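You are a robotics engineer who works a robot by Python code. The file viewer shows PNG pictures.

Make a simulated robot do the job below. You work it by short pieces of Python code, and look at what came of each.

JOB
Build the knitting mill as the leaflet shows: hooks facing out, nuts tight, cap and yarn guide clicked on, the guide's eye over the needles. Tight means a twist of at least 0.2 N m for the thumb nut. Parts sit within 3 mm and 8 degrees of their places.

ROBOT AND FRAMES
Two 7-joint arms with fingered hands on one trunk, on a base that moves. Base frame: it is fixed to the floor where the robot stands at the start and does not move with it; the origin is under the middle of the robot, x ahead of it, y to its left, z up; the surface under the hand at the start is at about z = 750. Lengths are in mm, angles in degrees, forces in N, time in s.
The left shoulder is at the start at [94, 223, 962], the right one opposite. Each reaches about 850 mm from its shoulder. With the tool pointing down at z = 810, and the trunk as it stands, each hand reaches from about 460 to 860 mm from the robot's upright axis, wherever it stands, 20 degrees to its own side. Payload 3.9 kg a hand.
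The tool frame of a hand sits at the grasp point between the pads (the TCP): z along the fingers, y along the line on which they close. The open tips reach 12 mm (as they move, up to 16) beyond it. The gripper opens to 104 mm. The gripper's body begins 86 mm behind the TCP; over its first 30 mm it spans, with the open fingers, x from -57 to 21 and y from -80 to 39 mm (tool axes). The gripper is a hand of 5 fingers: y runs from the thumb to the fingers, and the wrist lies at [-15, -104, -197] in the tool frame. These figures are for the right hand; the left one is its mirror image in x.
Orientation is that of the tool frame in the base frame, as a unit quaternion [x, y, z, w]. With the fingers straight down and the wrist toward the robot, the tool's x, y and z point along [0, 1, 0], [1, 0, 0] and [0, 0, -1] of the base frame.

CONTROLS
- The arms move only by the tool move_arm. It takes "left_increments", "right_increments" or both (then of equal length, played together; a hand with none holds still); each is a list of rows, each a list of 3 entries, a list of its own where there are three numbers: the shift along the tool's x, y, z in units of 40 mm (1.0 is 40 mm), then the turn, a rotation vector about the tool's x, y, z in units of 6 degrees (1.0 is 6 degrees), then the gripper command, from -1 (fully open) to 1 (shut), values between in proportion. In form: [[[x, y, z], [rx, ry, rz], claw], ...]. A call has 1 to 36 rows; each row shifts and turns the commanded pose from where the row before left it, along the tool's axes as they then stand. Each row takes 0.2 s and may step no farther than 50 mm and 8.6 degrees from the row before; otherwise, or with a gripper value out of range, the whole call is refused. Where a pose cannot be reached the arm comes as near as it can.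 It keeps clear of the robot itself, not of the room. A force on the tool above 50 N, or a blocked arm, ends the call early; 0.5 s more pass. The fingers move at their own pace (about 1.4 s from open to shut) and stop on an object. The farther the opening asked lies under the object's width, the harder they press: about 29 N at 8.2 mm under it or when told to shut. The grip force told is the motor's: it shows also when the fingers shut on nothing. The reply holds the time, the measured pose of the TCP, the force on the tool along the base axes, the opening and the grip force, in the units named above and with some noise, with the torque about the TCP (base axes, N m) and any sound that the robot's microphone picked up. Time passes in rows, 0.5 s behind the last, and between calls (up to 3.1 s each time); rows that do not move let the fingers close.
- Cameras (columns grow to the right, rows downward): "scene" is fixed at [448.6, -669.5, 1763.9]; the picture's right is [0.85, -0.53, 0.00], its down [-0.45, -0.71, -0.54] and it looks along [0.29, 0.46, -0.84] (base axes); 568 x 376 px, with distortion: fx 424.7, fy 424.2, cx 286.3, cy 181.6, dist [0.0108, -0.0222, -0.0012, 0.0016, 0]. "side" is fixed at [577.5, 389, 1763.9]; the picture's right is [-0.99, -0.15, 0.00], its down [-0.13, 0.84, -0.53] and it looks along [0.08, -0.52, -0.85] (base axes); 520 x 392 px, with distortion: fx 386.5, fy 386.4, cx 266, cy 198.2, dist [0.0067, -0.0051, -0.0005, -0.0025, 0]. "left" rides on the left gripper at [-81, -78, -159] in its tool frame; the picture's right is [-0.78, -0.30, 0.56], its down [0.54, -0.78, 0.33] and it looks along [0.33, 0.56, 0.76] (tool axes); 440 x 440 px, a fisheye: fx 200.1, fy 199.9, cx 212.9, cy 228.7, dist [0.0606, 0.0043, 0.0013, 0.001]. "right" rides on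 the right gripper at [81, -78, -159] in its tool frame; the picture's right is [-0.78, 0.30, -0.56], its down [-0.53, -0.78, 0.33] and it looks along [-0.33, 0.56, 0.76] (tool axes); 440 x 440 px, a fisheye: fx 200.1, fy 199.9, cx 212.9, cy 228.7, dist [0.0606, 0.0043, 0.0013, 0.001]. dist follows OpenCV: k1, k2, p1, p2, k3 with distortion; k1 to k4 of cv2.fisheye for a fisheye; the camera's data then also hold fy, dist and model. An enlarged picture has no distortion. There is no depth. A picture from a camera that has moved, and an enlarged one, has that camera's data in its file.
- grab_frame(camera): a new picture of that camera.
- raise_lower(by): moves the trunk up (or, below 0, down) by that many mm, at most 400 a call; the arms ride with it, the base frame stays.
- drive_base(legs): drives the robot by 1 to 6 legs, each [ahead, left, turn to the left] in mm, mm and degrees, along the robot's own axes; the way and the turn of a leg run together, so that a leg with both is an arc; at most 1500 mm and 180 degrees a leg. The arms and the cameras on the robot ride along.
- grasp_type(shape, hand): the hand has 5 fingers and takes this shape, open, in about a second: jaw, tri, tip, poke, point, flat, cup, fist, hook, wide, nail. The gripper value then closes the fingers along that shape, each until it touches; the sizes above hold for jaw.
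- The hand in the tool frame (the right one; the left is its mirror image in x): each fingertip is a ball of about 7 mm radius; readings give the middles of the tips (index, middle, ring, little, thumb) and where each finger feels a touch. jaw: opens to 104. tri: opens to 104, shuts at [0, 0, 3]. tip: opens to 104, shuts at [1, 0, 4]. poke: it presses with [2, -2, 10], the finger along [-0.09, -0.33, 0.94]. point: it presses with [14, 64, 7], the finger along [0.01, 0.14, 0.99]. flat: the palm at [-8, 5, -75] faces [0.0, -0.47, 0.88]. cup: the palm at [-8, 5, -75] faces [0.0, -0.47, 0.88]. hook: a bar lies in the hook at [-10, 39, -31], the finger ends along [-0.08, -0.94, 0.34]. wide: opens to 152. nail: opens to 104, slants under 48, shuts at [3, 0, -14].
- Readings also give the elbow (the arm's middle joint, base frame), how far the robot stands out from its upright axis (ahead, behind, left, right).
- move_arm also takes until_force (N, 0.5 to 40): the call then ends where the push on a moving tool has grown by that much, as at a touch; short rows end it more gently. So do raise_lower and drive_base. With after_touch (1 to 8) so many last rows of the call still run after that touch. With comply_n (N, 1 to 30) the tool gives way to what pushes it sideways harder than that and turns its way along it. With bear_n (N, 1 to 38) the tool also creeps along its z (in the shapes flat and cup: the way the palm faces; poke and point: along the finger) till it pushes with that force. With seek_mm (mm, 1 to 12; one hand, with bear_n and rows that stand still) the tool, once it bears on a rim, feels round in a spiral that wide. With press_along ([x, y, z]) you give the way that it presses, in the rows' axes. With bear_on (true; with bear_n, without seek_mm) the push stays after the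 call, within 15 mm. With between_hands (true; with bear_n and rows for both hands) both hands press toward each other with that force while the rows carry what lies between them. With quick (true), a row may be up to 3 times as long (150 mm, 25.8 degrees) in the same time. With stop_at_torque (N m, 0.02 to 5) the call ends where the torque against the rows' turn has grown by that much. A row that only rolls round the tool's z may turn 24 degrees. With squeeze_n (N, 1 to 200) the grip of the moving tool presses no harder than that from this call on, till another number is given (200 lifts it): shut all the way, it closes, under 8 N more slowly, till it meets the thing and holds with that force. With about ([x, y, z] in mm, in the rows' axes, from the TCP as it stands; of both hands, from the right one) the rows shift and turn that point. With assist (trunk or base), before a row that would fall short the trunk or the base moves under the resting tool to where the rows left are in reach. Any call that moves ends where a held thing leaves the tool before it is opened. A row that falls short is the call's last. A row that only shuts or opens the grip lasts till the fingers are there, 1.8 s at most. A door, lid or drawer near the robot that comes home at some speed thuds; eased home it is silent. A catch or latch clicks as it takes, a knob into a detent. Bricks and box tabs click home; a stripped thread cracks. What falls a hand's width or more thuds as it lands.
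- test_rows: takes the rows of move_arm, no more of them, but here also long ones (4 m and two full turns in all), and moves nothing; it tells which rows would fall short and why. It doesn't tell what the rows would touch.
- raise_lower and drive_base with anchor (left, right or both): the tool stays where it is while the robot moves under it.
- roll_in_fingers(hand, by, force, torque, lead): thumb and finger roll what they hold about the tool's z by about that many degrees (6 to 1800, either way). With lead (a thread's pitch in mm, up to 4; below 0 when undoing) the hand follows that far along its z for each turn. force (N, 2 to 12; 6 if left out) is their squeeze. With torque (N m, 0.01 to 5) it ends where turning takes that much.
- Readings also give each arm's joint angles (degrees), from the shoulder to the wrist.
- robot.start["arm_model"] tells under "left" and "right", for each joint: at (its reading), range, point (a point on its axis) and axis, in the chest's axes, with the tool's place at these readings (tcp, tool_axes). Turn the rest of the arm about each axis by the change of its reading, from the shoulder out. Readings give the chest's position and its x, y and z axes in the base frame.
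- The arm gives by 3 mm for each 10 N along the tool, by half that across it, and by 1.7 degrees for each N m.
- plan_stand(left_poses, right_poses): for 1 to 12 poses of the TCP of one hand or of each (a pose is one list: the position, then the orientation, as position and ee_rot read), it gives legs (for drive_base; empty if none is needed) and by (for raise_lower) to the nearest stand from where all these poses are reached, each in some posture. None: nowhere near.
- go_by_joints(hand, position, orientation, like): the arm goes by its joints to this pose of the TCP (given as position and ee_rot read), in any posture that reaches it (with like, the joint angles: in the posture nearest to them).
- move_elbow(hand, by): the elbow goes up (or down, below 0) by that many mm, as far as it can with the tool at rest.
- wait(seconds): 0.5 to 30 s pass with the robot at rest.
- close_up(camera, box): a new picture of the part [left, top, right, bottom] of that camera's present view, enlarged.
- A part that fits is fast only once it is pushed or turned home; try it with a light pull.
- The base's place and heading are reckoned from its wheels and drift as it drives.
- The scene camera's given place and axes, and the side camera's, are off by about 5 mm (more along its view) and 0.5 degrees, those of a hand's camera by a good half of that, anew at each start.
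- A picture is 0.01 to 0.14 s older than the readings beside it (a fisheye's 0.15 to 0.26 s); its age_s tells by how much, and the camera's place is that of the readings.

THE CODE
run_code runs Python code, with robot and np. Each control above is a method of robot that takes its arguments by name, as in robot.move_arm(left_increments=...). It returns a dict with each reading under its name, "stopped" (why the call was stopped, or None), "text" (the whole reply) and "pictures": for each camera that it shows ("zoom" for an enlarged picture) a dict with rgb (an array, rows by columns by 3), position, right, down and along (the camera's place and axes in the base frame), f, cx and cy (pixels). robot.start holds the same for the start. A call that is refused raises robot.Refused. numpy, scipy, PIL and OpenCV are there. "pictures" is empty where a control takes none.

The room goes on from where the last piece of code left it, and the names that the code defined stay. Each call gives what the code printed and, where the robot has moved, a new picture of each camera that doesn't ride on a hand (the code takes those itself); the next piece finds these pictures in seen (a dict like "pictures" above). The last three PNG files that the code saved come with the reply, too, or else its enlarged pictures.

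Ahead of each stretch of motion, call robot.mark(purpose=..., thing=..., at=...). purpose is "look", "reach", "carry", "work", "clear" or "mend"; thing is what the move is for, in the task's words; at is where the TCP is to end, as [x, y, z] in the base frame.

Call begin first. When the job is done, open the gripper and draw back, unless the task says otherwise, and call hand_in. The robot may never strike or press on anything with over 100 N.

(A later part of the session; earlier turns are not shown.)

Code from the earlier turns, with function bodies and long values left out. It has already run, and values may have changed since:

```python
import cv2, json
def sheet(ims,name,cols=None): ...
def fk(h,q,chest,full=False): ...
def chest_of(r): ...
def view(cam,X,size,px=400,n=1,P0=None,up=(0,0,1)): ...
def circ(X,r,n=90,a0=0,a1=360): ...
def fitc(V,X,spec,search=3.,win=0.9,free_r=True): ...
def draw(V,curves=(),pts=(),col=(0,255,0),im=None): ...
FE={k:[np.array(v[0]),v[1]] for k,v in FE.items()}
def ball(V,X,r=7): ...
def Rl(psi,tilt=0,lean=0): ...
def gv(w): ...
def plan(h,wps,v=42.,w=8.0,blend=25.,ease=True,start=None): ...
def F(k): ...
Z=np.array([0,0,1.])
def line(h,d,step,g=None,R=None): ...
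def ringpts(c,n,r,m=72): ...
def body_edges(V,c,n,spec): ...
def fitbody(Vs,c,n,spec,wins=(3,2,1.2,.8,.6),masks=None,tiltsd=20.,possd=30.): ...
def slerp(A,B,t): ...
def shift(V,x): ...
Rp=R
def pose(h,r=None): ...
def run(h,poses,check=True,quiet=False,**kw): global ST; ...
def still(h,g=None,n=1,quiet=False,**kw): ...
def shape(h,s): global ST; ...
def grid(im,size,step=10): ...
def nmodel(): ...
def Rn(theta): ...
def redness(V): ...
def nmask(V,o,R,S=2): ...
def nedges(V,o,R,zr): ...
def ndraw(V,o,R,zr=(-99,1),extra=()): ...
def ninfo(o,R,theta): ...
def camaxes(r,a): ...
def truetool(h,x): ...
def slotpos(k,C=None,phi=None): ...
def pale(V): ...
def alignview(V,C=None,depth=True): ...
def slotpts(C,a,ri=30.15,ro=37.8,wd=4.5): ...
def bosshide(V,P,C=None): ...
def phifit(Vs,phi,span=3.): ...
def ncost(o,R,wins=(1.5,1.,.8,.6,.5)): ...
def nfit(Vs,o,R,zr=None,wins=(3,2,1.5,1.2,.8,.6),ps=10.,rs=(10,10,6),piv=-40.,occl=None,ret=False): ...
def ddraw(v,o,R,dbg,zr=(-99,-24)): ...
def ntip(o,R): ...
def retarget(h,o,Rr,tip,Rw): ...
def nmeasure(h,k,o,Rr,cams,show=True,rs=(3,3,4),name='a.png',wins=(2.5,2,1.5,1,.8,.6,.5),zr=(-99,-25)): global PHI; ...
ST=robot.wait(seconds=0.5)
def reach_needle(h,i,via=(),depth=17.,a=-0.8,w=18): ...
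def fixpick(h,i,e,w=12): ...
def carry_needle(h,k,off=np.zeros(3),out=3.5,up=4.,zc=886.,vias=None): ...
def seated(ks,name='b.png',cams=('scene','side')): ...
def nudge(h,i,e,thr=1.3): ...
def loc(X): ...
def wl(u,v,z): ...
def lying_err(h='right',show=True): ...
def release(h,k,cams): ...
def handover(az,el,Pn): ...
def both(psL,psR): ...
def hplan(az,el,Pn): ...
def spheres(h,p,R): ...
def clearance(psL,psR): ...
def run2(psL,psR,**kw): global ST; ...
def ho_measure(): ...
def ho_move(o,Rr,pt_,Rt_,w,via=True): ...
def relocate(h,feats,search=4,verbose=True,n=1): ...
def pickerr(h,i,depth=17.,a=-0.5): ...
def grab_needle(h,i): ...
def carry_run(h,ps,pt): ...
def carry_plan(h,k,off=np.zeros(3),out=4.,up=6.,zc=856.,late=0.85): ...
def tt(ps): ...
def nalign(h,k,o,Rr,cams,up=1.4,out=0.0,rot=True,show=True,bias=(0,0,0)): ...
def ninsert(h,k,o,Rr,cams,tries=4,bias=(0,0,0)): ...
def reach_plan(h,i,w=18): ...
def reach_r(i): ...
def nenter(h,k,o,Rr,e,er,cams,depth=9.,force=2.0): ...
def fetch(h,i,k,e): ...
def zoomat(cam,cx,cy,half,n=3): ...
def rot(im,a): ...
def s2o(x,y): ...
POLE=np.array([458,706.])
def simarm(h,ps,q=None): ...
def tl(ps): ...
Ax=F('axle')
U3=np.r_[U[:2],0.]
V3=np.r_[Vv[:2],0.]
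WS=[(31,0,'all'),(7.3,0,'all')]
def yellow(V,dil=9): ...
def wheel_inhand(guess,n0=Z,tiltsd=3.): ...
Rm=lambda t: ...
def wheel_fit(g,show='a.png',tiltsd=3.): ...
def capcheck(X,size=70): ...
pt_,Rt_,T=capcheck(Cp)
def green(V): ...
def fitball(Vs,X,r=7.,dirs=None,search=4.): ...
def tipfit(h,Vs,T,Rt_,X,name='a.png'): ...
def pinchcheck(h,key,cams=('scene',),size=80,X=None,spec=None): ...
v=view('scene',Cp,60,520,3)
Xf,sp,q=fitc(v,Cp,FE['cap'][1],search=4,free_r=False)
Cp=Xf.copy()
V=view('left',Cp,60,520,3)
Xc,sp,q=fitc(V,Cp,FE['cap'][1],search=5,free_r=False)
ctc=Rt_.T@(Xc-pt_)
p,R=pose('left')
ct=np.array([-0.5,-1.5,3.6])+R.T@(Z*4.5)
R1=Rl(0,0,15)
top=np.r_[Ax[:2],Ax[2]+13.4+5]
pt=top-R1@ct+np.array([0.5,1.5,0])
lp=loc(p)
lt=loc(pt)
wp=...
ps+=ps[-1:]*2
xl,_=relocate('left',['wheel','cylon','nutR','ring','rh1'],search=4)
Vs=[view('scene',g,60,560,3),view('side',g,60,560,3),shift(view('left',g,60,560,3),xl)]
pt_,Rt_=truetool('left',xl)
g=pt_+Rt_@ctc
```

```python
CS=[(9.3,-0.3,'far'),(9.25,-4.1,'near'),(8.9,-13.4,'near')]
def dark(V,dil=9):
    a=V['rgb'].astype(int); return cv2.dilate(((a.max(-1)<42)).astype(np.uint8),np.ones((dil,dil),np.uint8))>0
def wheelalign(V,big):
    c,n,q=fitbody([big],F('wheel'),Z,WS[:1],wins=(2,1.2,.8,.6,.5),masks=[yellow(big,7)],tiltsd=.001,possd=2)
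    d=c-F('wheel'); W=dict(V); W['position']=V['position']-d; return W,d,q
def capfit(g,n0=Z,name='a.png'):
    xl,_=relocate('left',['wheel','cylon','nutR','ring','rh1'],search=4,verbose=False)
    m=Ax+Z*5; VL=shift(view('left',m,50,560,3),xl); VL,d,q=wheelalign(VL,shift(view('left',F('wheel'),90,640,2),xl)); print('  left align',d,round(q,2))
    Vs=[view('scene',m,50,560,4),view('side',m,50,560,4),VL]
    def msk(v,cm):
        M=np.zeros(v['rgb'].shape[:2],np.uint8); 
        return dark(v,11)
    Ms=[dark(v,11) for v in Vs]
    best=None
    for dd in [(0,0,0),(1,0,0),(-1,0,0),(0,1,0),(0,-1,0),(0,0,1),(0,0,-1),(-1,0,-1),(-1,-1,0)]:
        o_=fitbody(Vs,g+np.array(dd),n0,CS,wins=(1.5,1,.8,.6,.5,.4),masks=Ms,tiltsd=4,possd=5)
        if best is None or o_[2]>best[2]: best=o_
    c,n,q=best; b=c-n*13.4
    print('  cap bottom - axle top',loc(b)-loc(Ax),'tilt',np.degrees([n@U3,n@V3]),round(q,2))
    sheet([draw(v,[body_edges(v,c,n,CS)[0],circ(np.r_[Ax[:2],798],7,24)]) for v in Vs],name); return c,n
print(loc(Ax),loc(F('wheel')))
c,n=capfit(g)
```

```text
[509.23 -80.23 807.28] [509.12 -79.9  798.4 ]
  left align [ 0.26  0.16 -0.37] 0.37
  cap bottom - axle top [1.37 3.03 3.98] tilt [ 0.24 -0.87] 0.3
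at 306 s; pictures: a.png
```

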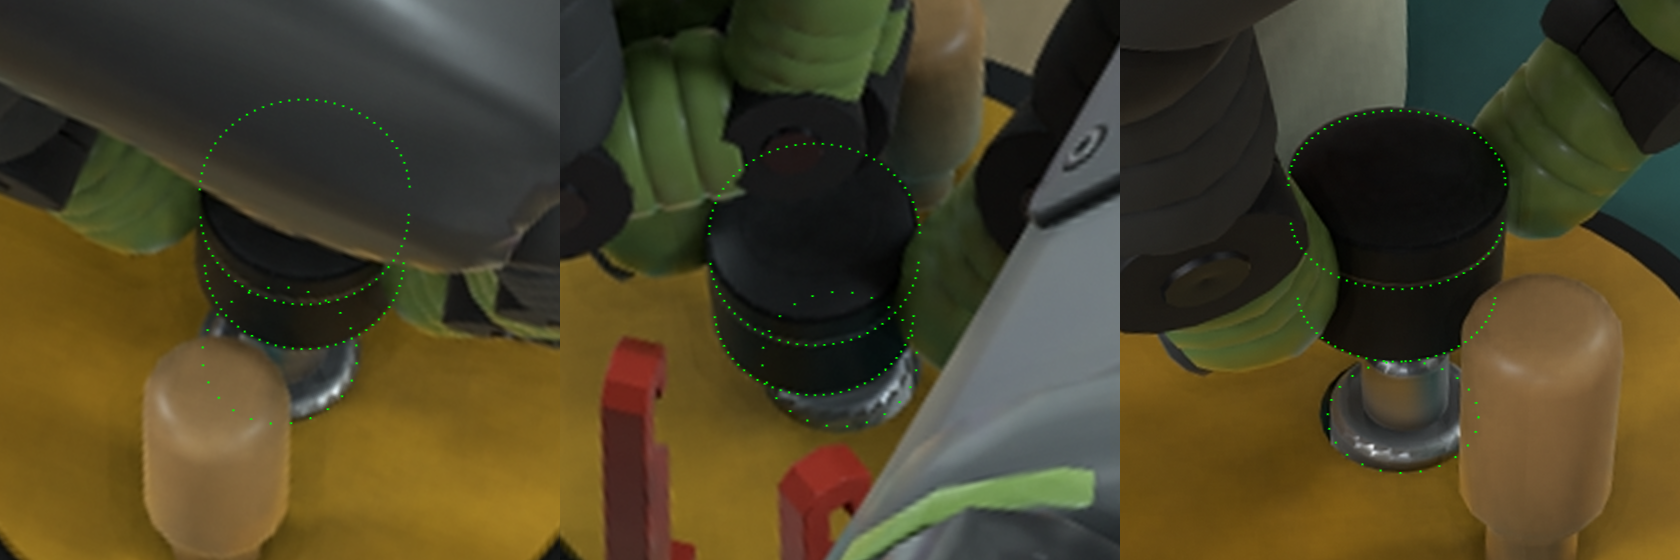

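```python
p,R=pose('left'); d=-U3*1.25-V3*3.0-Z*2.5
run('left',[(p+d*[.8,.8,.5],R,1.)]+[(p+d,R,1.)]*3,check=False)
c,n=capfit(c+d,n)
```

```text
left t 306.7 p [ 523.2 -161.3  820.4] psi 0.0 z [ 6.1 13.5] F [0.2, -0.8, -0.2] [-0.1, -0.08, -0.19] T [-0.01, -0.01, -0.01] w 13.9 gf 2.9 ['left_touch: [[-0.6, 8.5, 4.1], -, -, -, [0.1, -10.4, 3.7]]']
   meas-cmd [ 2.05 -0.71 -1.89] [-0.    0.12  0.01] rows 4
  left align [-0.6  -0.37 -0.57] 0.32
  cap bottom - axle top [0.55 1.21 3.07] tilt [ 0.19 -0.53] 0.27
at 307 s; pictures: scene, side, a.png
```

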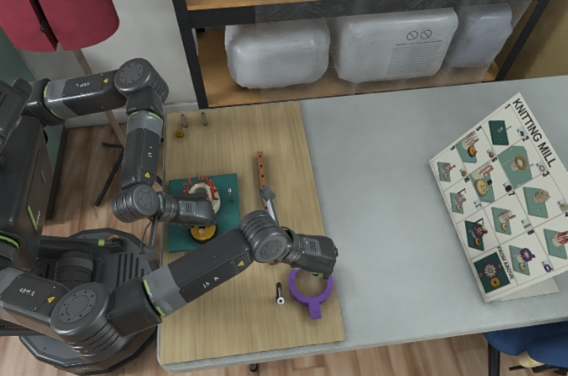

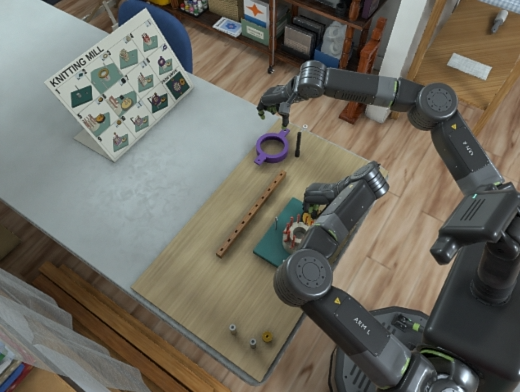

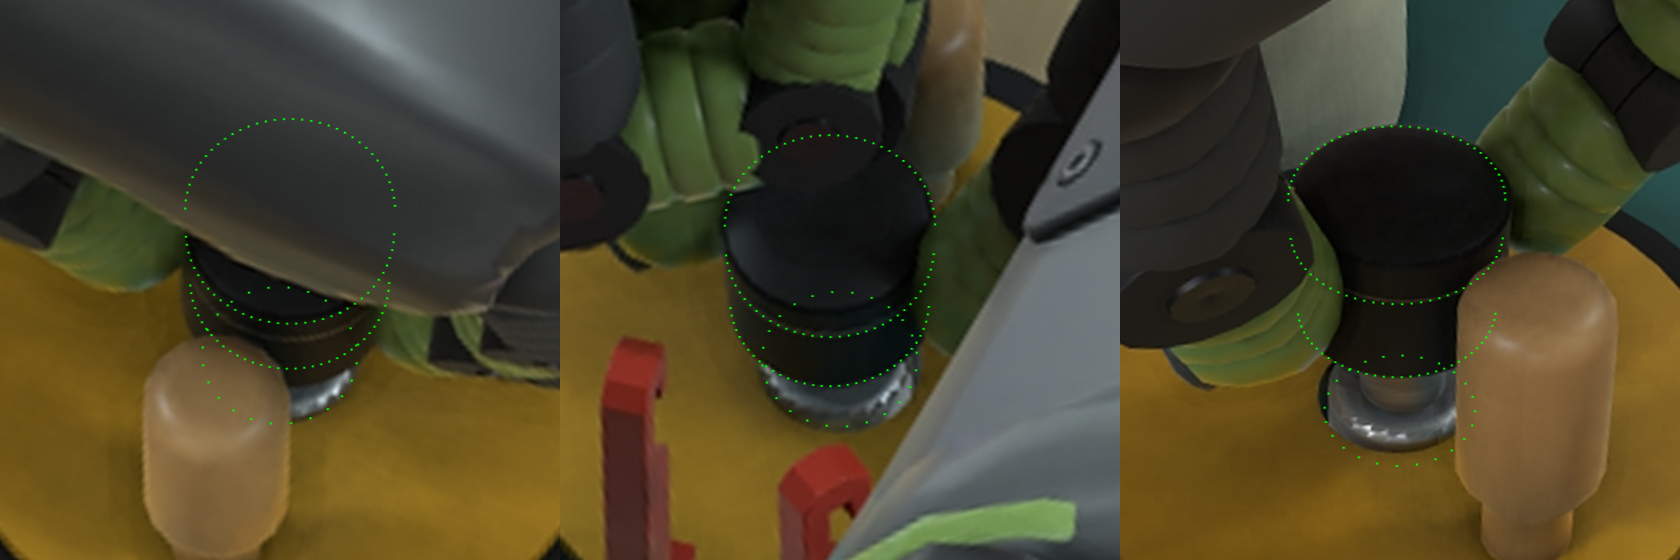

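```python
def capfit(g,n0=Z,name='a.png'):
    m=Ax; Vs=[]
    for cm in ('scene','side','left'):
        v=view(cm,m,84,840,3); best=None
        for dd in ([(0,0,0)] if cm!='left' else [(a,b,0) for a in(-4,-2,0,2) for b in(-3,-1,1)]):
            o_=fitbody([v],F('wheel')+np.array(dd),Z,WS[:1],wins=(2,1.2,.8,.6,.5) if cm=='left' else (.8,.5),masks=[yellow(v,7)],tiltsd=.001,possd=5 if cm=='left' else .3)
            if best is None or o_[2]>best[2]: best=o_
        d=best[0]-F('wheel'); print('  align',cm,d,round(best[2],2))
        if cm=='left': v=dict(v); v['position']=v['position']-d
        Vs.append(v)
    Ms=[dark(v,11) for v in Vs]; best=None
    for dd in [(a,b,c_) for a in(-1,0,1) for b in(-1,0,1) for c_ in(-1,1)]:
        o_=fitbody(Vs,g+np.array(dd),n0,CS,wins=(1,.8,.6,.5,.4),masks=Ms,tiltsd=4,possd=5)
        if best is None or o_[2]>best[2]: best=o_
    c,n,q=best; b=c-n*13.4
    print('  cap bottom - axle top',loc(b)-loc(Ax),'tilt',np.degrees([n@U3,n@V3]),round(q,2))
    sheet([draw(v,[body_edges(v,c,n,CS)[0][::2],circ(np.r_[Ax[:2],798],7,24)])[170:620,190:650] for v in Vs],name); return c,n
c,n=capfit(Ax+Z*14.5,n)
```

```text
  align scene [-0.02  0.01  0.01] 0.26
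  align side [-0.03  0.01 -0.  ] 0.16
  align left [-0.48 -0.29 -0.57] 0.45
  cap bottom - axle top [0.76 0.55 2.01] tilt [-0.   -0.26] 0.29
at 307 s; pictures: a.png
```

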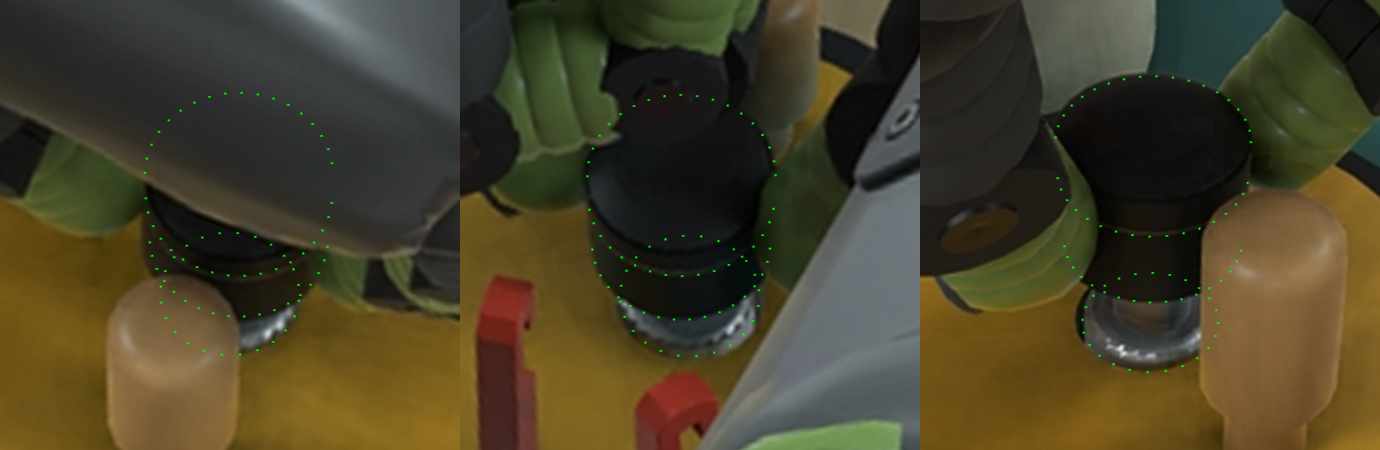

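```python
p,R=pose('left'); lat=-U3*.45-V3*.3
ps=[(p+lat-Z*d,R,1.) for d in (1,2,3,4,5.2,6.4,7.6,8.8,10,11)]
run('left',ps,until_force=2.5); dz=(pose('left')[0]-p)[2]; print('dz',dz)
still('left',None,2)
c,n=capfit(c+lat+Z*dz,n)
```

```text
left t 308.8 p [ 521.4 -159.8  811.9] psi -0.0 z [ 6.2 13.4] F [1.4, -0.5, 0.9]  T [0.07, 0.0, 0.01] w 13.9 gf 3.5 ['left_touch: [[-0.6, 8.9, 3.2], -, -, -, [-0.4, -9.5, 2.3]]']
   meas-cmd [0.79 0.87 0.61] [-0.04 -0.03 -0.01] rows 10
dz -11.0
left t 309.3 p [ 521.5 -159.8  811.8] psi 0.0 z [ 6.1 13.5] F [0.7, -1.2, 1.2] [0.39, -0.85, 1.11] T [0.01, -0.03, 0.03] w 13.9 gf 3.2 ['left_touch: [[-0.1, 9.5, 3.1], -, -, -, [0.3, -10.5, 3.5]]']
   meas-cmd [0.89 0.87 0.51] [-0.    0.12  0.01] rows 2
  align scene [-0.01  0.02  0.01] 0.18
  align side [-0.02  0.01 -0.  ] 0.15
  align left [-1.95 -0.84 -0.35] 0.53
  cap bottom - axle top [ 0.12  0.8  -6.41] tilt [-0.62 -0.11] 0.26
at 309 s; pictures: scene, side, a.png
```

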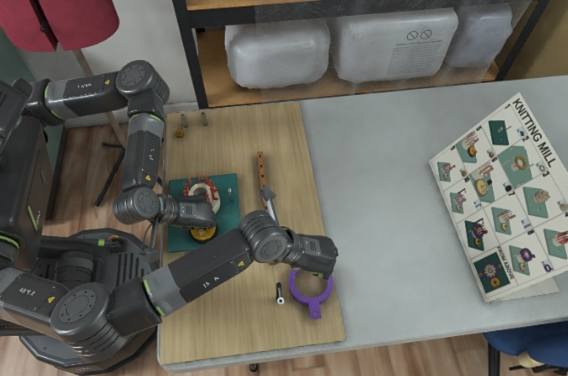

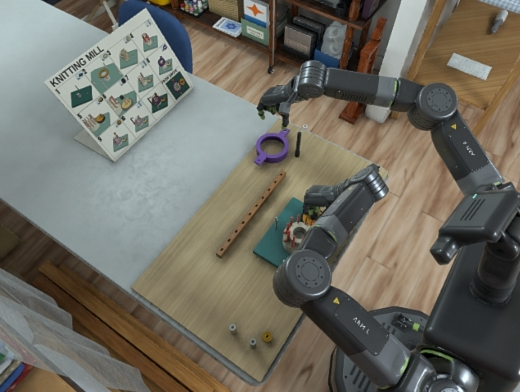

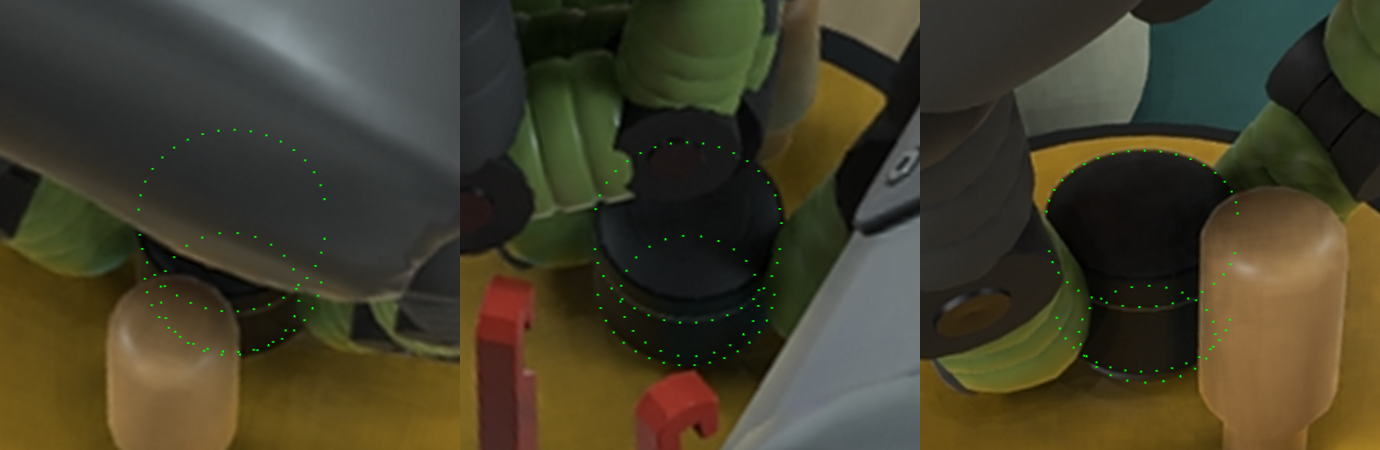

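```python
p,R=pose('left'); robot.mark(purpose='work',thing='cap',at=(p-Z*3).tolist())
still('left',1.0,1,squeeze_n=12)
ps=[(p-Z*d,R,1.) for d in (1,2,3,4,5,6,7)]
run('left',ps,until_force=14); dz=(pose('left')[0]-p)[2]; print('dz',dz); print(ST['left_fingertips'])
print([l for l in ST['text'].split('\n') if 'sound' in l or 'click' in l or 'hear' in l])
c,n=capfit(c-Z*1.5,n)
```

```text
left t 310.0 p [ 521.6 -159.9  811.6] psi 0.0 z [ 6.1 13.5] F [0.8, -0.5, -0.7] [0.73, -0.68, 0.71] T [0.01, -0.02, -0.02] w 14.0 gf 5.2 ['left_touch: [[-0.4, 8.4, 2.8], -, -, -, [-0.3, -10.6, 2.5]]']
   meas-cmd [0.99 0.77 0.31] [-0.    0.12  0.01] rows 1
left t 312.2 p [ 521.1 -161.2  809.3] psi -0.0 z [ 6.6 13.3] F [-0.4, 0.0, 0.7]  T [0.05, 0.0, -0.03] w 11.6 gf 11.8 ['left_touch: [[0.3, 8.4, 2.8], -, -, -, [-0.5, -9.2, 1.7]]', 'stopped in row 7 (left hand): FORCE; ']
   meas-cmd [ 0.49 -0.53  0.  ] [-0.19 -0.42 -0.  ] rows 7
dz -1.987966299615323
[[-0.4, 11.9, 4.1], [8.5, -2.0, -59.4], [25.4, -3.9, -65.9], [36.2, -4.6, -70.4], [-0.3, -15.0, 3.5]]
[]
  align scene [-0.01  0.02  0.01] 0.17
  align side [-0.02  0.01 -0.01] 0.16
  align left [-2.19 -0.45 -0.56] 0.54
  cap bottom - axle top [ 0.62  0.05 -6.49] tilt [-0.71  0.46] 0.24
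at 312 s; pictures: scene, side, a.png
```

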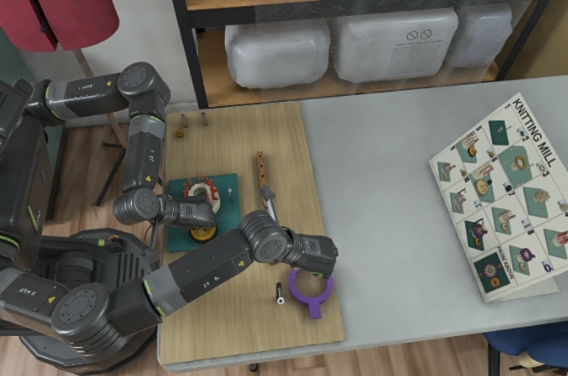

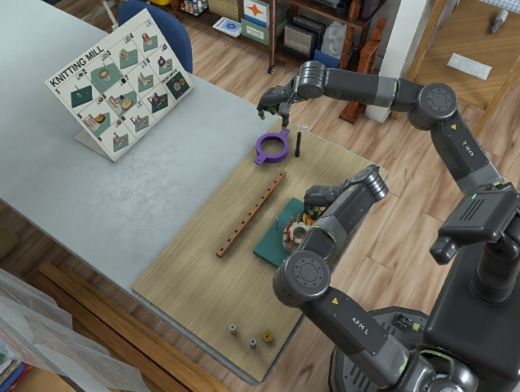

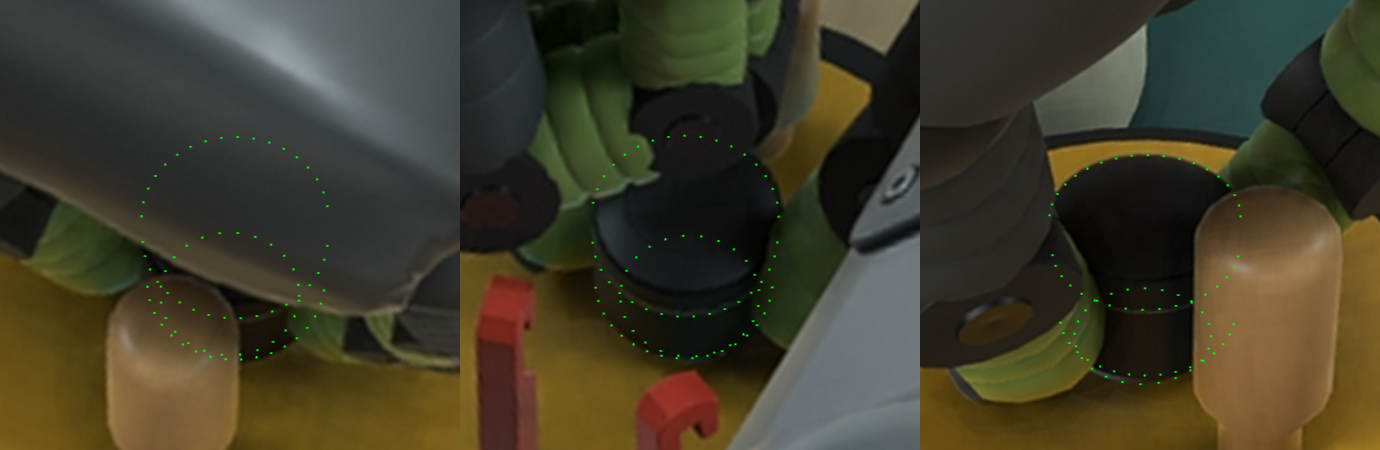

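```python
p,R=pose('left')
run('left',[(p+Z*.5,R,gv(27))],check=False); assert ST['left_finger_force']<1.5
Rp=Rl(0,0,12)
run('left',[(p+Z*9,R,gv(27)),(p+Z*21+V3*.5,slerp(R,Rp,.6),gv(27)),(p+Z*27+V3*1.,Rp,gv(27))])
shape('left','poke'); print(ST['left_fingertips'],ST['left_shape'])
c,n=capfit(c,n)
xl,_=relocate('left',['wheel','cylon','nutR','ring','rh1'],search=4)
pt_,Rt_=truetool('left',xl); T=pt_+np.array(ST['left_fingertips'])@Rt_.T
Vs=[view('scene',Ax+Z*15,70,560,3),view('side',Ax+Z*15,70,560,3),shift(view('left',Ax+Z*15,70,560,3),xl)]
print(loc(T[0])-loc(c)); sheet([draw(v,[ball(v,T[0]),circ(c,9.3,30)]) for v in Vs],'b.png')
```

```text
left t 313.8 p [ 522.5 -159.8  808.5] psi 0.0 z [ 6.  13.7] F [-0.1, 0.4, 1.6]  T [0.01, 0.0, -0.01] w 31.0 gf 11.4 ['left_touch: [[-3.1, 26.7, 12.2], -, -, -, [-3.0, -24.1, 12.3]]', 'heard: snap']
   meas-cmd [ 1.89  0.87 -1.3 ] [0.19 0.25 0.04] rows 1
Traceback (most recent call last):
  File "code148", line 2, in <module>
    run('left',[(p+Z*.5,R,gv(27))],check=False); assert ST['left_finger_force']<1.5
                                                        ^^^^^^^^^^^^^^^^^^^^^^^^^^^
AssertionError
at 314 s; pictures: scene, side
```

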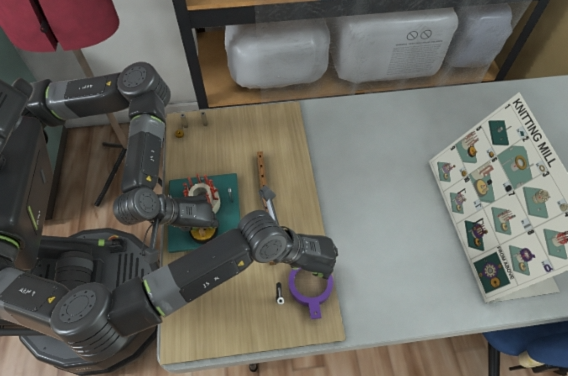

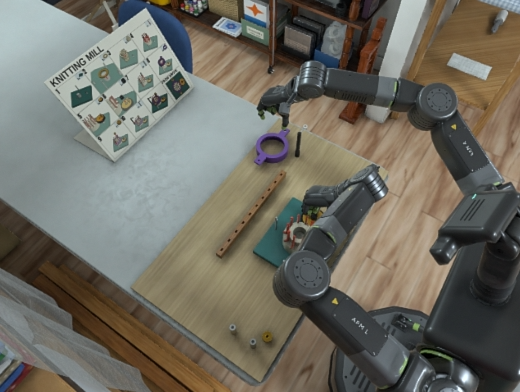

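```python
print(ST['text'])
c,n=capfit(c,n)
```

```text
time: 313.8
left_position: [522.5, -159.8, 808.5]
left_ee_rot: [0.835, 0.535, 0.109, -0.073]
left_wrist_force: [-0.1, 0.4, 1.6]
left_wrist_torque: [0.01, 0.0, -0.01]
left_gripper_width: 31.0
left_finger_force: 11.4
left_shape: tip
left_fingertips: [[0.6, 23.2, 3.9], [8.2, -4.9, -46.8], [25.1, -8.4, -55.7], [36.2, -9.1, -61.9], [0.3, -21.2, 3.1]]
left_touch: [[-3.1, 26.7, 12.2], -, -, -, [-3.0, -24.1, 12.3]]
left_joint angles: [120.3, -3.4, -95.5, 93.5, 67.2, -100.0, 89.9]
left_elbow: [547.2, 119.0, 1040.5]
right_position: [678.2, -415.3, 899.9]
right_ee_rot: [0.841, 0.542, -0.001, -0.001]
right_wrist_force: [-0.4, -0.3, 1.0]
right_wrist_torque: [-0.05, 0.03, 0.0]
right_gripper_width: 61.3
right_finger_force: 0.0
right_shape: tip
right_fingertips: [[-0.3, 37.3, 4.4], [-8.0, -2.3, -47.2], [-25.1, -7.3, -54.7], [-36.1, -7.9, -61.9], [1.4, -38.0, 3.3]]
right_joint angles: [130.2, 28.9, -111.7, 56.3, 96.0, -59.7, 27.3]
right_elbow: [273.3, -358.3, 1075.3]
left joints allow a turn about the tool's z of: [160.0, -40.0]
trunk travel left (down, up): [-103.0, 289.0]
robot x, y, heading: [97.6, 132.2, -25.2]
stands out: [813.0, 445.0, 280.0, 441.0]
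chest position: [147.4, 103.6, 975.8]
chest axes: [[0.8649, -0.4068, -0.2942], [0.426, 0.9047, 0.0014], [0.2656, -0.1266, 0.9557]]
heard: snap
  align scene [-0.01  0.01  0.01] 0.17
  align side [-0.    0.01 -0.01] 0.14
  align left [-3.27 -1.95 -0.87] 0.51
  cap bottom - axle top [ 0.33  0.44 -6.49] tilt [-0.63  0.56] 0.26
at 314 s; pictures: a.png
```

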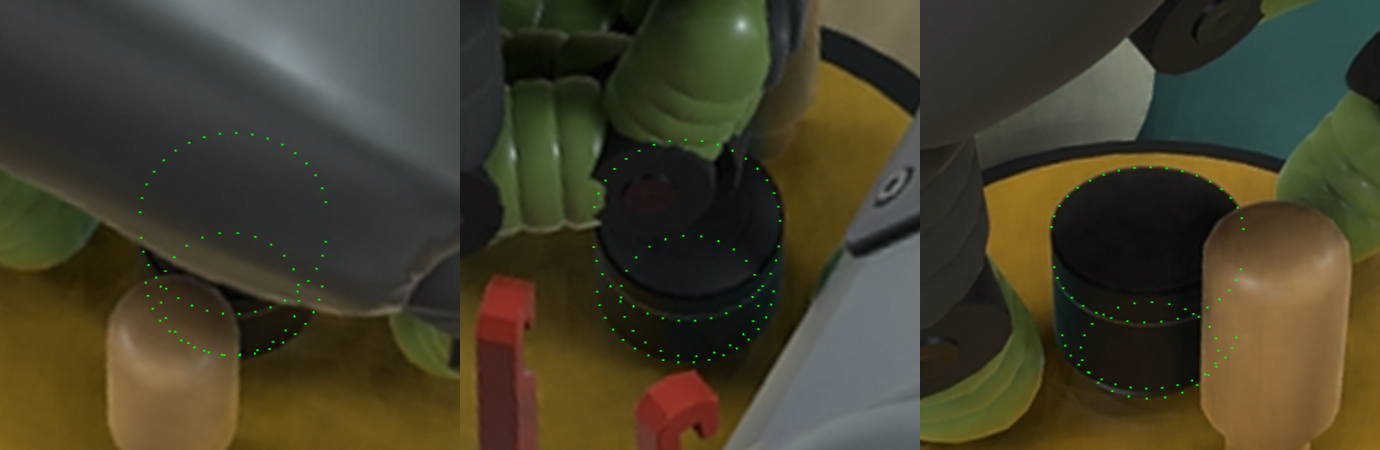

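```python
p,R=pose('left'); robot.mark(purpose='work',thing='cap',at=(p+Z*4).tolist())
run('left',[(p+Z*2.5,R,gv(26))],check=False)
still('left',1.0,1,squeeze_n=8); still('left',1.0,2)
p,R=pose('left')
run('left',[(p+Z*d,R,1.) for d in (.7,1.4,2.1,2.8,2.8,2.8)],check=False)
c,n=capfit(c,n)
```

```text
left t 314.5 p [ 520.6 -160.6  811.9] psi 0.0 z [ 6.  13.6] F [-0.4, 0.8, -0.7]  T [-0.01, 0.02, 0.0] w 25.0 gf 0.1 ['left_touch: [-, -, -, -, [-0.9, -9.5, 1.8]]']
   meas-cmd [-0.01  0.07 -0.4 ] [0.09 0.18 0.02] rows 1
left t 316.1 p [ 520.8 -160.4  811.7] psi 0.0 z [ 6.  13.6] F [1.9, 0.3, -0.1] [0.95, -0.08, 0.04] T [-0.01, 0.01, -0.01] w 15.1 gf 7.8 ['left_touch: [[-0.6, 8.4, 3.8], -, -, -, [0.0, -9.6, 1.9]]']
   meas-cmd [ 0.19  0.27 -0.6 ] [0.09 0.18 0.02] rows 1
left t 316.8 p [ 520.8 -160.5  811.7] psi 0.0 z [ 6.  13.6] F [2.0, 0.5, 0.0] [1.54, -0.11, 0.09] T [0.0, 0.01, 0.0] w 15.0 gf 7.6 ['left_touch: [[-0.7, 9.0, 2.6], -, -, -, [0.8, -10.2, 2.4]]']
   meas-cmd [ 0.19  0.17 -0.6 ] [0.09 0.18 0.02] rows 2
left t 318.0 p [ 523.3 -161.6  812.4] psi 0.0 z [ 6.  13.6] F [0.2, 1.0, -4.8] [1.08, 0.73, -3.56] T [0.0, -0.01, 0.0] w 14.8 gf 7.4 ['left_touch: [[-0.4, 7.6, 4.2], -, -, -, [0.1, -10.0, 2.8]]']
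   meas-cmd [ 2.69 -0.93 -2.7 ] [0.09 0.18 0.02] rows 6
  align scene [-0.    0.01  0.01] 0.2
  align side [-0.02  0.01 -0.01] 0.16
  align left [-1.34 -2.14 -1.19] 0.52
  cap bottom - axle top [ 0.27  0.45 -6.45] tilt [-1.03  0.49] 0.27
at 318 s; pictures: scene, side, a.png
```

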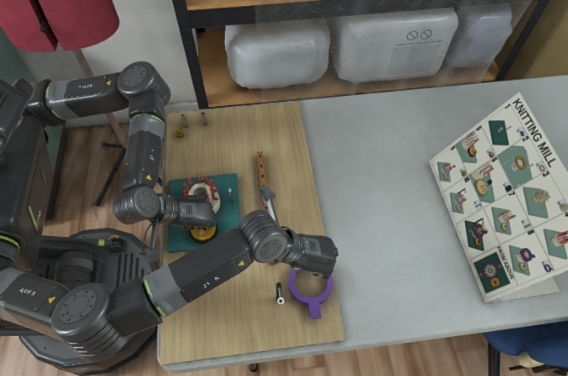

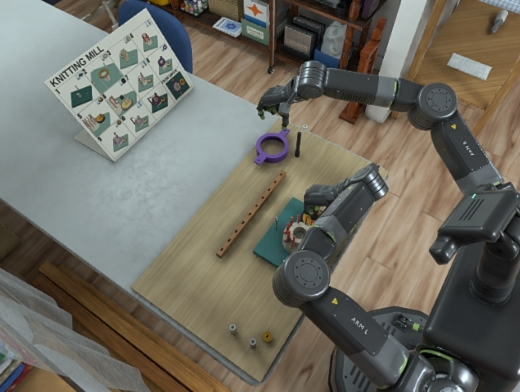

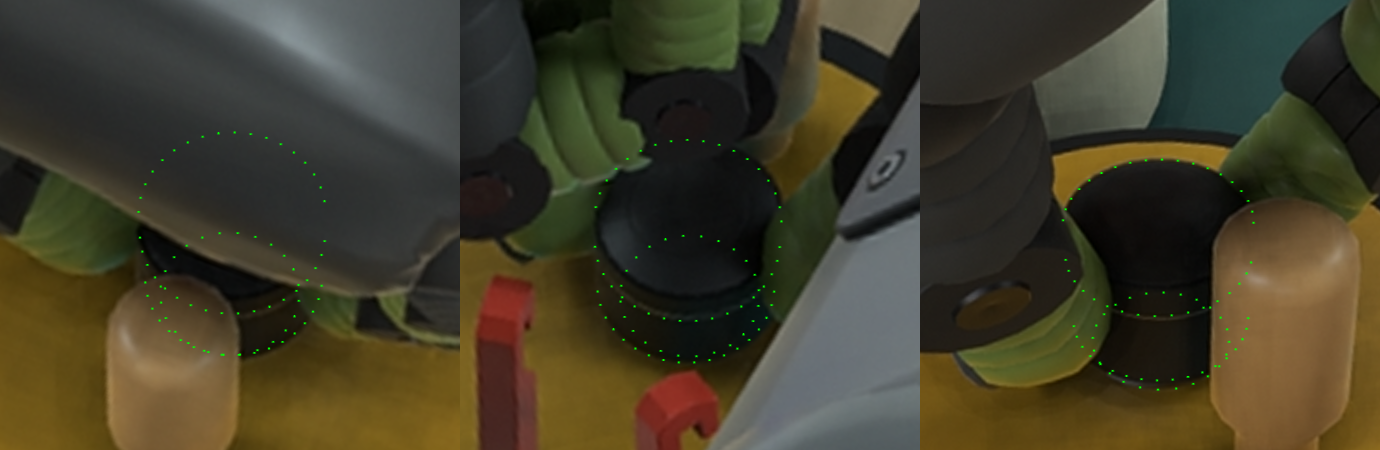

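```python
ch=chest_of(ST); p,R=pose('left')
print('shoulder',loc(fk('left',ST['left_joint angles'],ch,True)[2][1]))
for key in ('sp1','sp2','nutL'):
    X=F(key)
    for psi,ln in ((-60,20),(-30,20),(0,20),(20,20),(0,0),(-30,0)):
        Rg=Rl(psi,0,ln)
        ps=plan('left',[(p+Z*95,None,None),(wl(500,100,905),Rg,None),(X+Z*40,Rg,None),(X-Z*3,Rg,None)],v=45,w=8.4)
        s=simarm('left',ps); q,e,el=s[-1]
        print(key,psi,ln,q.round(),round(e,1),loc(el).round(),min(round(np.linalg.norm(el[:2]-POLE)) for q,e,el in s),tl(ps)[:100])
v=view('side',np.r_[POLE,1000],700,600); v2=view('scene',np.r_[POLE,1000],700,600); sheet([v,v2],'a.png')
```

```text
shoulder [ 99.7  225.02 964.17]
sp1 -60 20 [108.  88. -83. 132.  88. -55. -21.] 0.0 [132. 552. 967.] 134 every row is in reach
sp1 -30 20 [115.  82. -90. 139.  63. -70.  27.] 0.0 [168. 546. 974.] 154 every row is in reach
sp1 0 20 [121.  68. -97. 139.  57. -94.  63.] 0.0 [240. 520. 996.] 218 every row is in reach
sp1 20 20 [ 129.   58. -107.  134.   63. -103.   85.] 0.0 [ 279.  492. 1029.] 263 every row is in reach
sp1 0 0 [111.  82. -84. 136.  66. -75.  58.] 0.0 [170. 546. 971.] 156 every row is in reach
sp1 -30 0 [104.  86. -78. 128.  86. -61.  15.] 0.0 [146. 550. 966.] 140 every row is in reach
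sp2 -60 20 [107.  79. -83. 120.  88. -55. -24.] 0.0 [184. 542. 967.] 166 every row is in reach
sp2 -30 20 [114.  74. -91. 128.  63. -67.  23.] 0.0 [211. 533. 977.] 190 every row is in reach
sp2 0 20 [120.  62. -98. 127.  55. -89.  59.] 0.0 [268. 505. 999.] 249 every row is in reach
sp2 20 20 [ 127.   53. -108.  122.   61.  -98.   79.] 0.0 [ 301.  475. 1032.] 291 every row is in reach
sp2 0 0 [110.  74. -85. 124.  66. -73.  55.] 0.0 [214. 533. 972.] 192 every row is in reach
sp2 -30 0 [103.  77. -78. 117.  86. -61.  12.] 0.0 [197. 539. 963.] 177 every row is in reach
nutL -60 20 [104.  86. -87. 138.  75. -51.  -9.] 0.0 [145. 550. 963.] 140 every row is in reach
nutL -30 20 [ 85.  74. -66. 141.  56. -77.  31.] 13.7 [204. 535. 933.] 184 every row is in reach
nutL 0 20 [ 108.   61.  -91.  141.   51. -100.   71.] 6.4 [280. 499. 968.] 259 every row is in reach
nutL 20 20 [ 125.   51. -110.  137.   61. -104.   97.] 0.0 [ 315.  466. 1024.] 304 every row is in reach
nutL 0 0 [102.  77. -84. 141.  58. -77.  68.] 3.5 [195. 539. 959.] 175 every row is in reach
nutL -30 0 [100.  84. -82. 135.  75. -57.  26.] 0.0 [157. 548. 961.] 147 every row is in reach
at 318 s; pictures: scene, side, a.png
```

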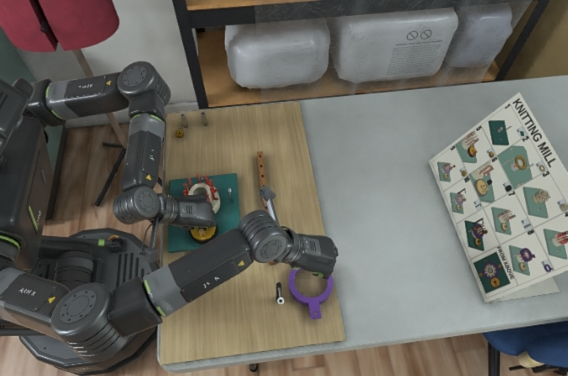

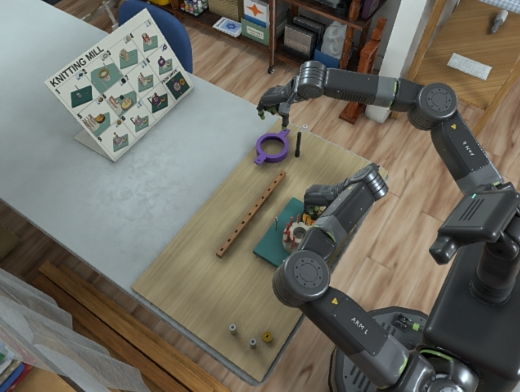

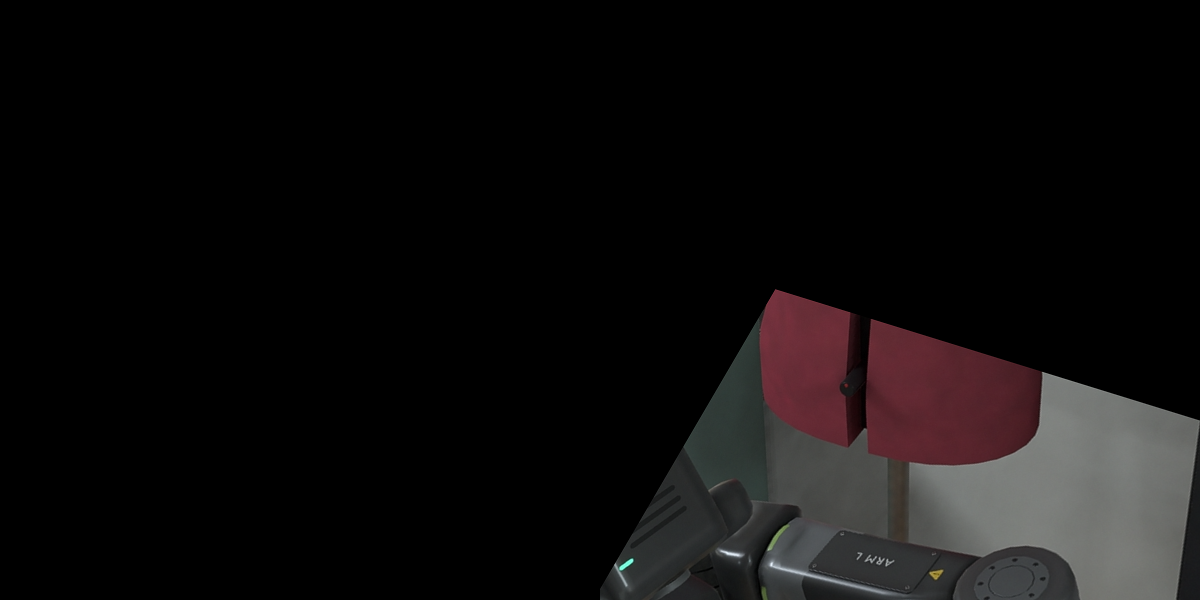

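```python
def body_edges(V,c,n,spec):
    n=n/np.linalg.norm(n); P=[];T=[]
    for r,dz,part in spec:
        if part=='side':
            zz=np.arange(dz[0],dz[1],0.8); A=c+zz[:,None]*n; e=np.cross(n,V['position']-A); e/=np.linalg.norm(e,axis=1,keepdims=True)
            P+=[A+r*e,A-r*e]; T+=[np.tile(n,(len(zz),1))]*2; continue
        p,N,t=ringpts(c+n*dz,n,r); s=((V['position']-p)*N).sum(1)
        m=np.ones(len(p),bool) if part=='all' else (s>0 if part=='near' else s<0)
        P.append(p[m]);T.append(t[m])
    return np.vstack(P),np.vstack(T)
p,R=pose('left'); lp=loc(p)
PC=np.array([0,-1.2,3.6]); Rs_=Rl(35,0,15); Sp=F('sp2'); gS=Sp-Z*6.5-Rs_@PC
ps=[(p+Z*8,R,gv(29))]
ps+=plan('left',[(wl(lp[0],lp[1]-2,896),None,None),(wl(lp[0]+3,-20,908),Rl(5,0,15),gv(30)),(wl(516,110,902),Rl(22,0,15),None),(gS+Z*42-V3*14,Rs_,gv(32)),(gS+Z*19,Rs_,None)],v=42,w=8,blend=24,start=ps[0][:2]); ps+=ps[-1:]*2
print([tuple(loc(q_[0]).round().tolist()) for q_ in ps]); print([round(np.linalg.norm(el[:2]-POLE)) for q,e,el in simarm('left',ps)])
robot.mark(purpose='clear',thing='cap',at=(p+Z*85).tolist())
run('left',[(p-Z*1.5,R,gv(29))],check=False); print(ST['left_gripper_width']); assert ST['left_gripper_width']>24
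robot.mark(purpose='reach',thing='spacer',at=gS.tolist())
run('left',ps); print(ST['left_elbow'],np.linalg.norm(np.array(ST['left_elbow'][:2])-POLE))
Vs=[view(cm,Ax,50,500,3) for cm in('scene','side')]; c,n,q=fitbody(Vs,Ax+Z*7,Z,CS+[(9.2,(-12,-1),'side')],wins=(1.5,1,.6,.5)); print('cap',loc(c)-loc(Ax),np.degrees(n[:2]),q); FE['cap']=[c,[(9.3,-.3,'far')]]
sheet(Vs,'b.png')
B=pinchcheck('left','sp2',cams=('scene','side'),size=90)
```

```text
[(509.0, -82.0, 823.0), (509.0, -83.0, 853.0), (509.0, -82.0, 893.0), (511.0, -45.0, 903.0), (512.0, -5.0, 907.0), (514.0, 37.0, 905.0), (515.0, 78.0, 903.0), (516.0, 117.0, 900.0), (518.0, 157.0, 887.0), (519.0, 197.0, 875.0), (520.0, 237.0, 863.0), (522.0, 276.0, 849.0), (522.0, 294.0, 826.0), (522.0, 294.0, 826.0), (522.0, 294.0, 826.0)]
[593, 591, 586, 560, 532, 505, 476, 446, 415, 382, 350, 319, 304, 304, 304]
left t 318.7 p [ 521.3 -161.3  814. ] psi 0.0 z [ 6.  13.6] F [0.7, -0.3, 0.2]  T [0.02, 0.02, 0.0] w 17.3 gf 0.0 ['left_touch: [[-0.3, 9.4, 3.6], -, -, -, -]']
   meas-cmd [ 0.69 -0.63  0.4 ] [0.09 0.18 0.02] rows 1
17.3
Traceback (most recent call last):
  File "code152", line 17, in <module>
    run('left',[(p-Z*1.5,R,gv(29))],check=False); print(ST['left_gripper_width']); assert ST['left_gripper_width']>24
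                                                                                          ^^^^^^^^^^^^^^^^^^^^^^^^^^^
AssertionError
at 319 s; pictures: scene, side
```

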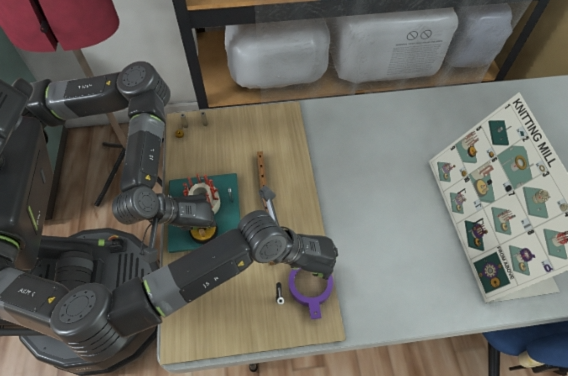

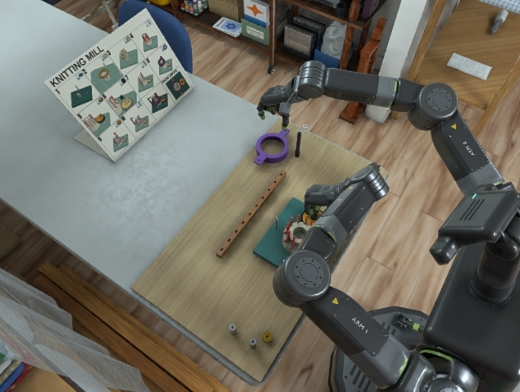

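```python
r_=robot.grab_frame(camera='left'); print({k:v for k,v in r_.items() if k not in('pictures','text')}, r_['text'][:200])
sheet([view('left',Ax+Z*3,70,500,1)],'a.png')
```

```text
{'stopped': None, 'taken': ''} taken
at 319 s; pictures: a.png
```

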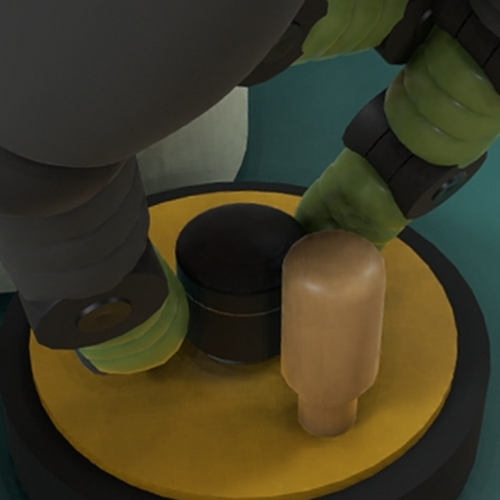

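```python
still('left',gv(32),1); print(ST['left_fingertips'])
```

```text
left t 319.7 p [ 521.4 -161.1  813.6] psi 0.0 z [ 6.  13.6] F [0.4, 0.4, 0.4] [-0.06, -0.11, -0.32] T [0.02, -0.02, 0.01] w 33.1 gf 0.0 []
   meas-cmd [ 0.79 -0.43  0.  ] [0.09 0.18 0.02] rows 1
[[-0.6, 23.0, 3.8], [8.8, -3.4, -47.8], [25.2, -6.4, -54.8], [37.1, -6.5, -62.9], [-0.4, -23.7, 2.7]]
at 320 s; pictures: scene, side
```

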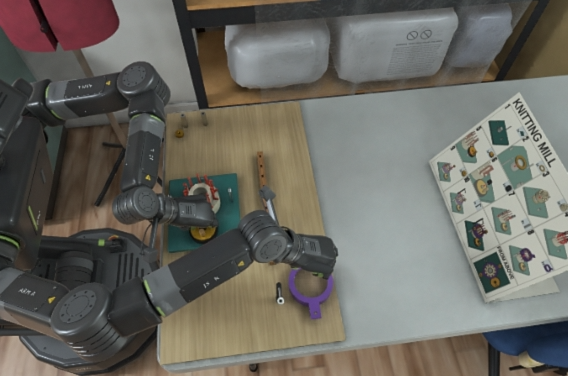

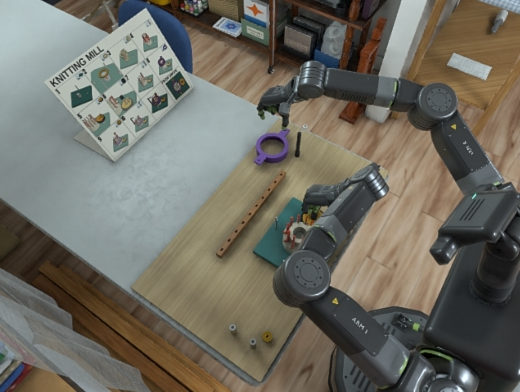

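```python
ps=[(a,b,gv(32)) for a,b,_ in ps]
robot.mark(purpose='reach',thing='spacer',at=gS.tolist())
run('left',ps); print(ST['left_elbow'],np.linalg.norm(np.array(ST['left_elbow'][:2])-POLE))
Vs=[view(cm,Ax,50,500,3) for cm in('scene','side')]; c,n,q=fitbody(Vs,Ax+Z*7,Z,CS+[(9.2,(-12,-1),'side')],wins=(1.5,1,.6,.5)); print('cap',loc(c)-loc(Ax),np.degrees(n[:2]),q); FE['cap']=[c,[(9.3,-.3,'far')]]
sheet(Vs,'b.png')
B=pinchcheck('left','sp2',cams=('scene','side'),size=90)
```

```text
left t 323.5 p [689.9 176.2 825.3] psi 34.8 z [-2.7 14.7] F [0.4, 0.6, -0.5] [0.21, -0.15, -0.26] T [-0.04, 0.02, 0.0] w 33.3 gf 0.2 []
   meas-cmd [ 0.38  0.61 -0.94] [ 0.15  0.16 -0.22] rows 15
[555.0, 419.4, 1077.8] 302.5699258022846
cap [-0.17  0.13  7.3 ] [-2.8  -0.04] 0.4410407058851114
  cam shift [1.19 3.47 0.  ] 0.74
  tip 0 [  0.02  24.65 -14.8 ] vs model [-1.63 -1.95 -1.2 ] 0.033
  tip 4 [  1.12 -22.25 -15.83] vs model [ 0.53 -0.84 -1.5 ] 0.03
at 324 s; pictures: scene, side, b.png, a.png
```

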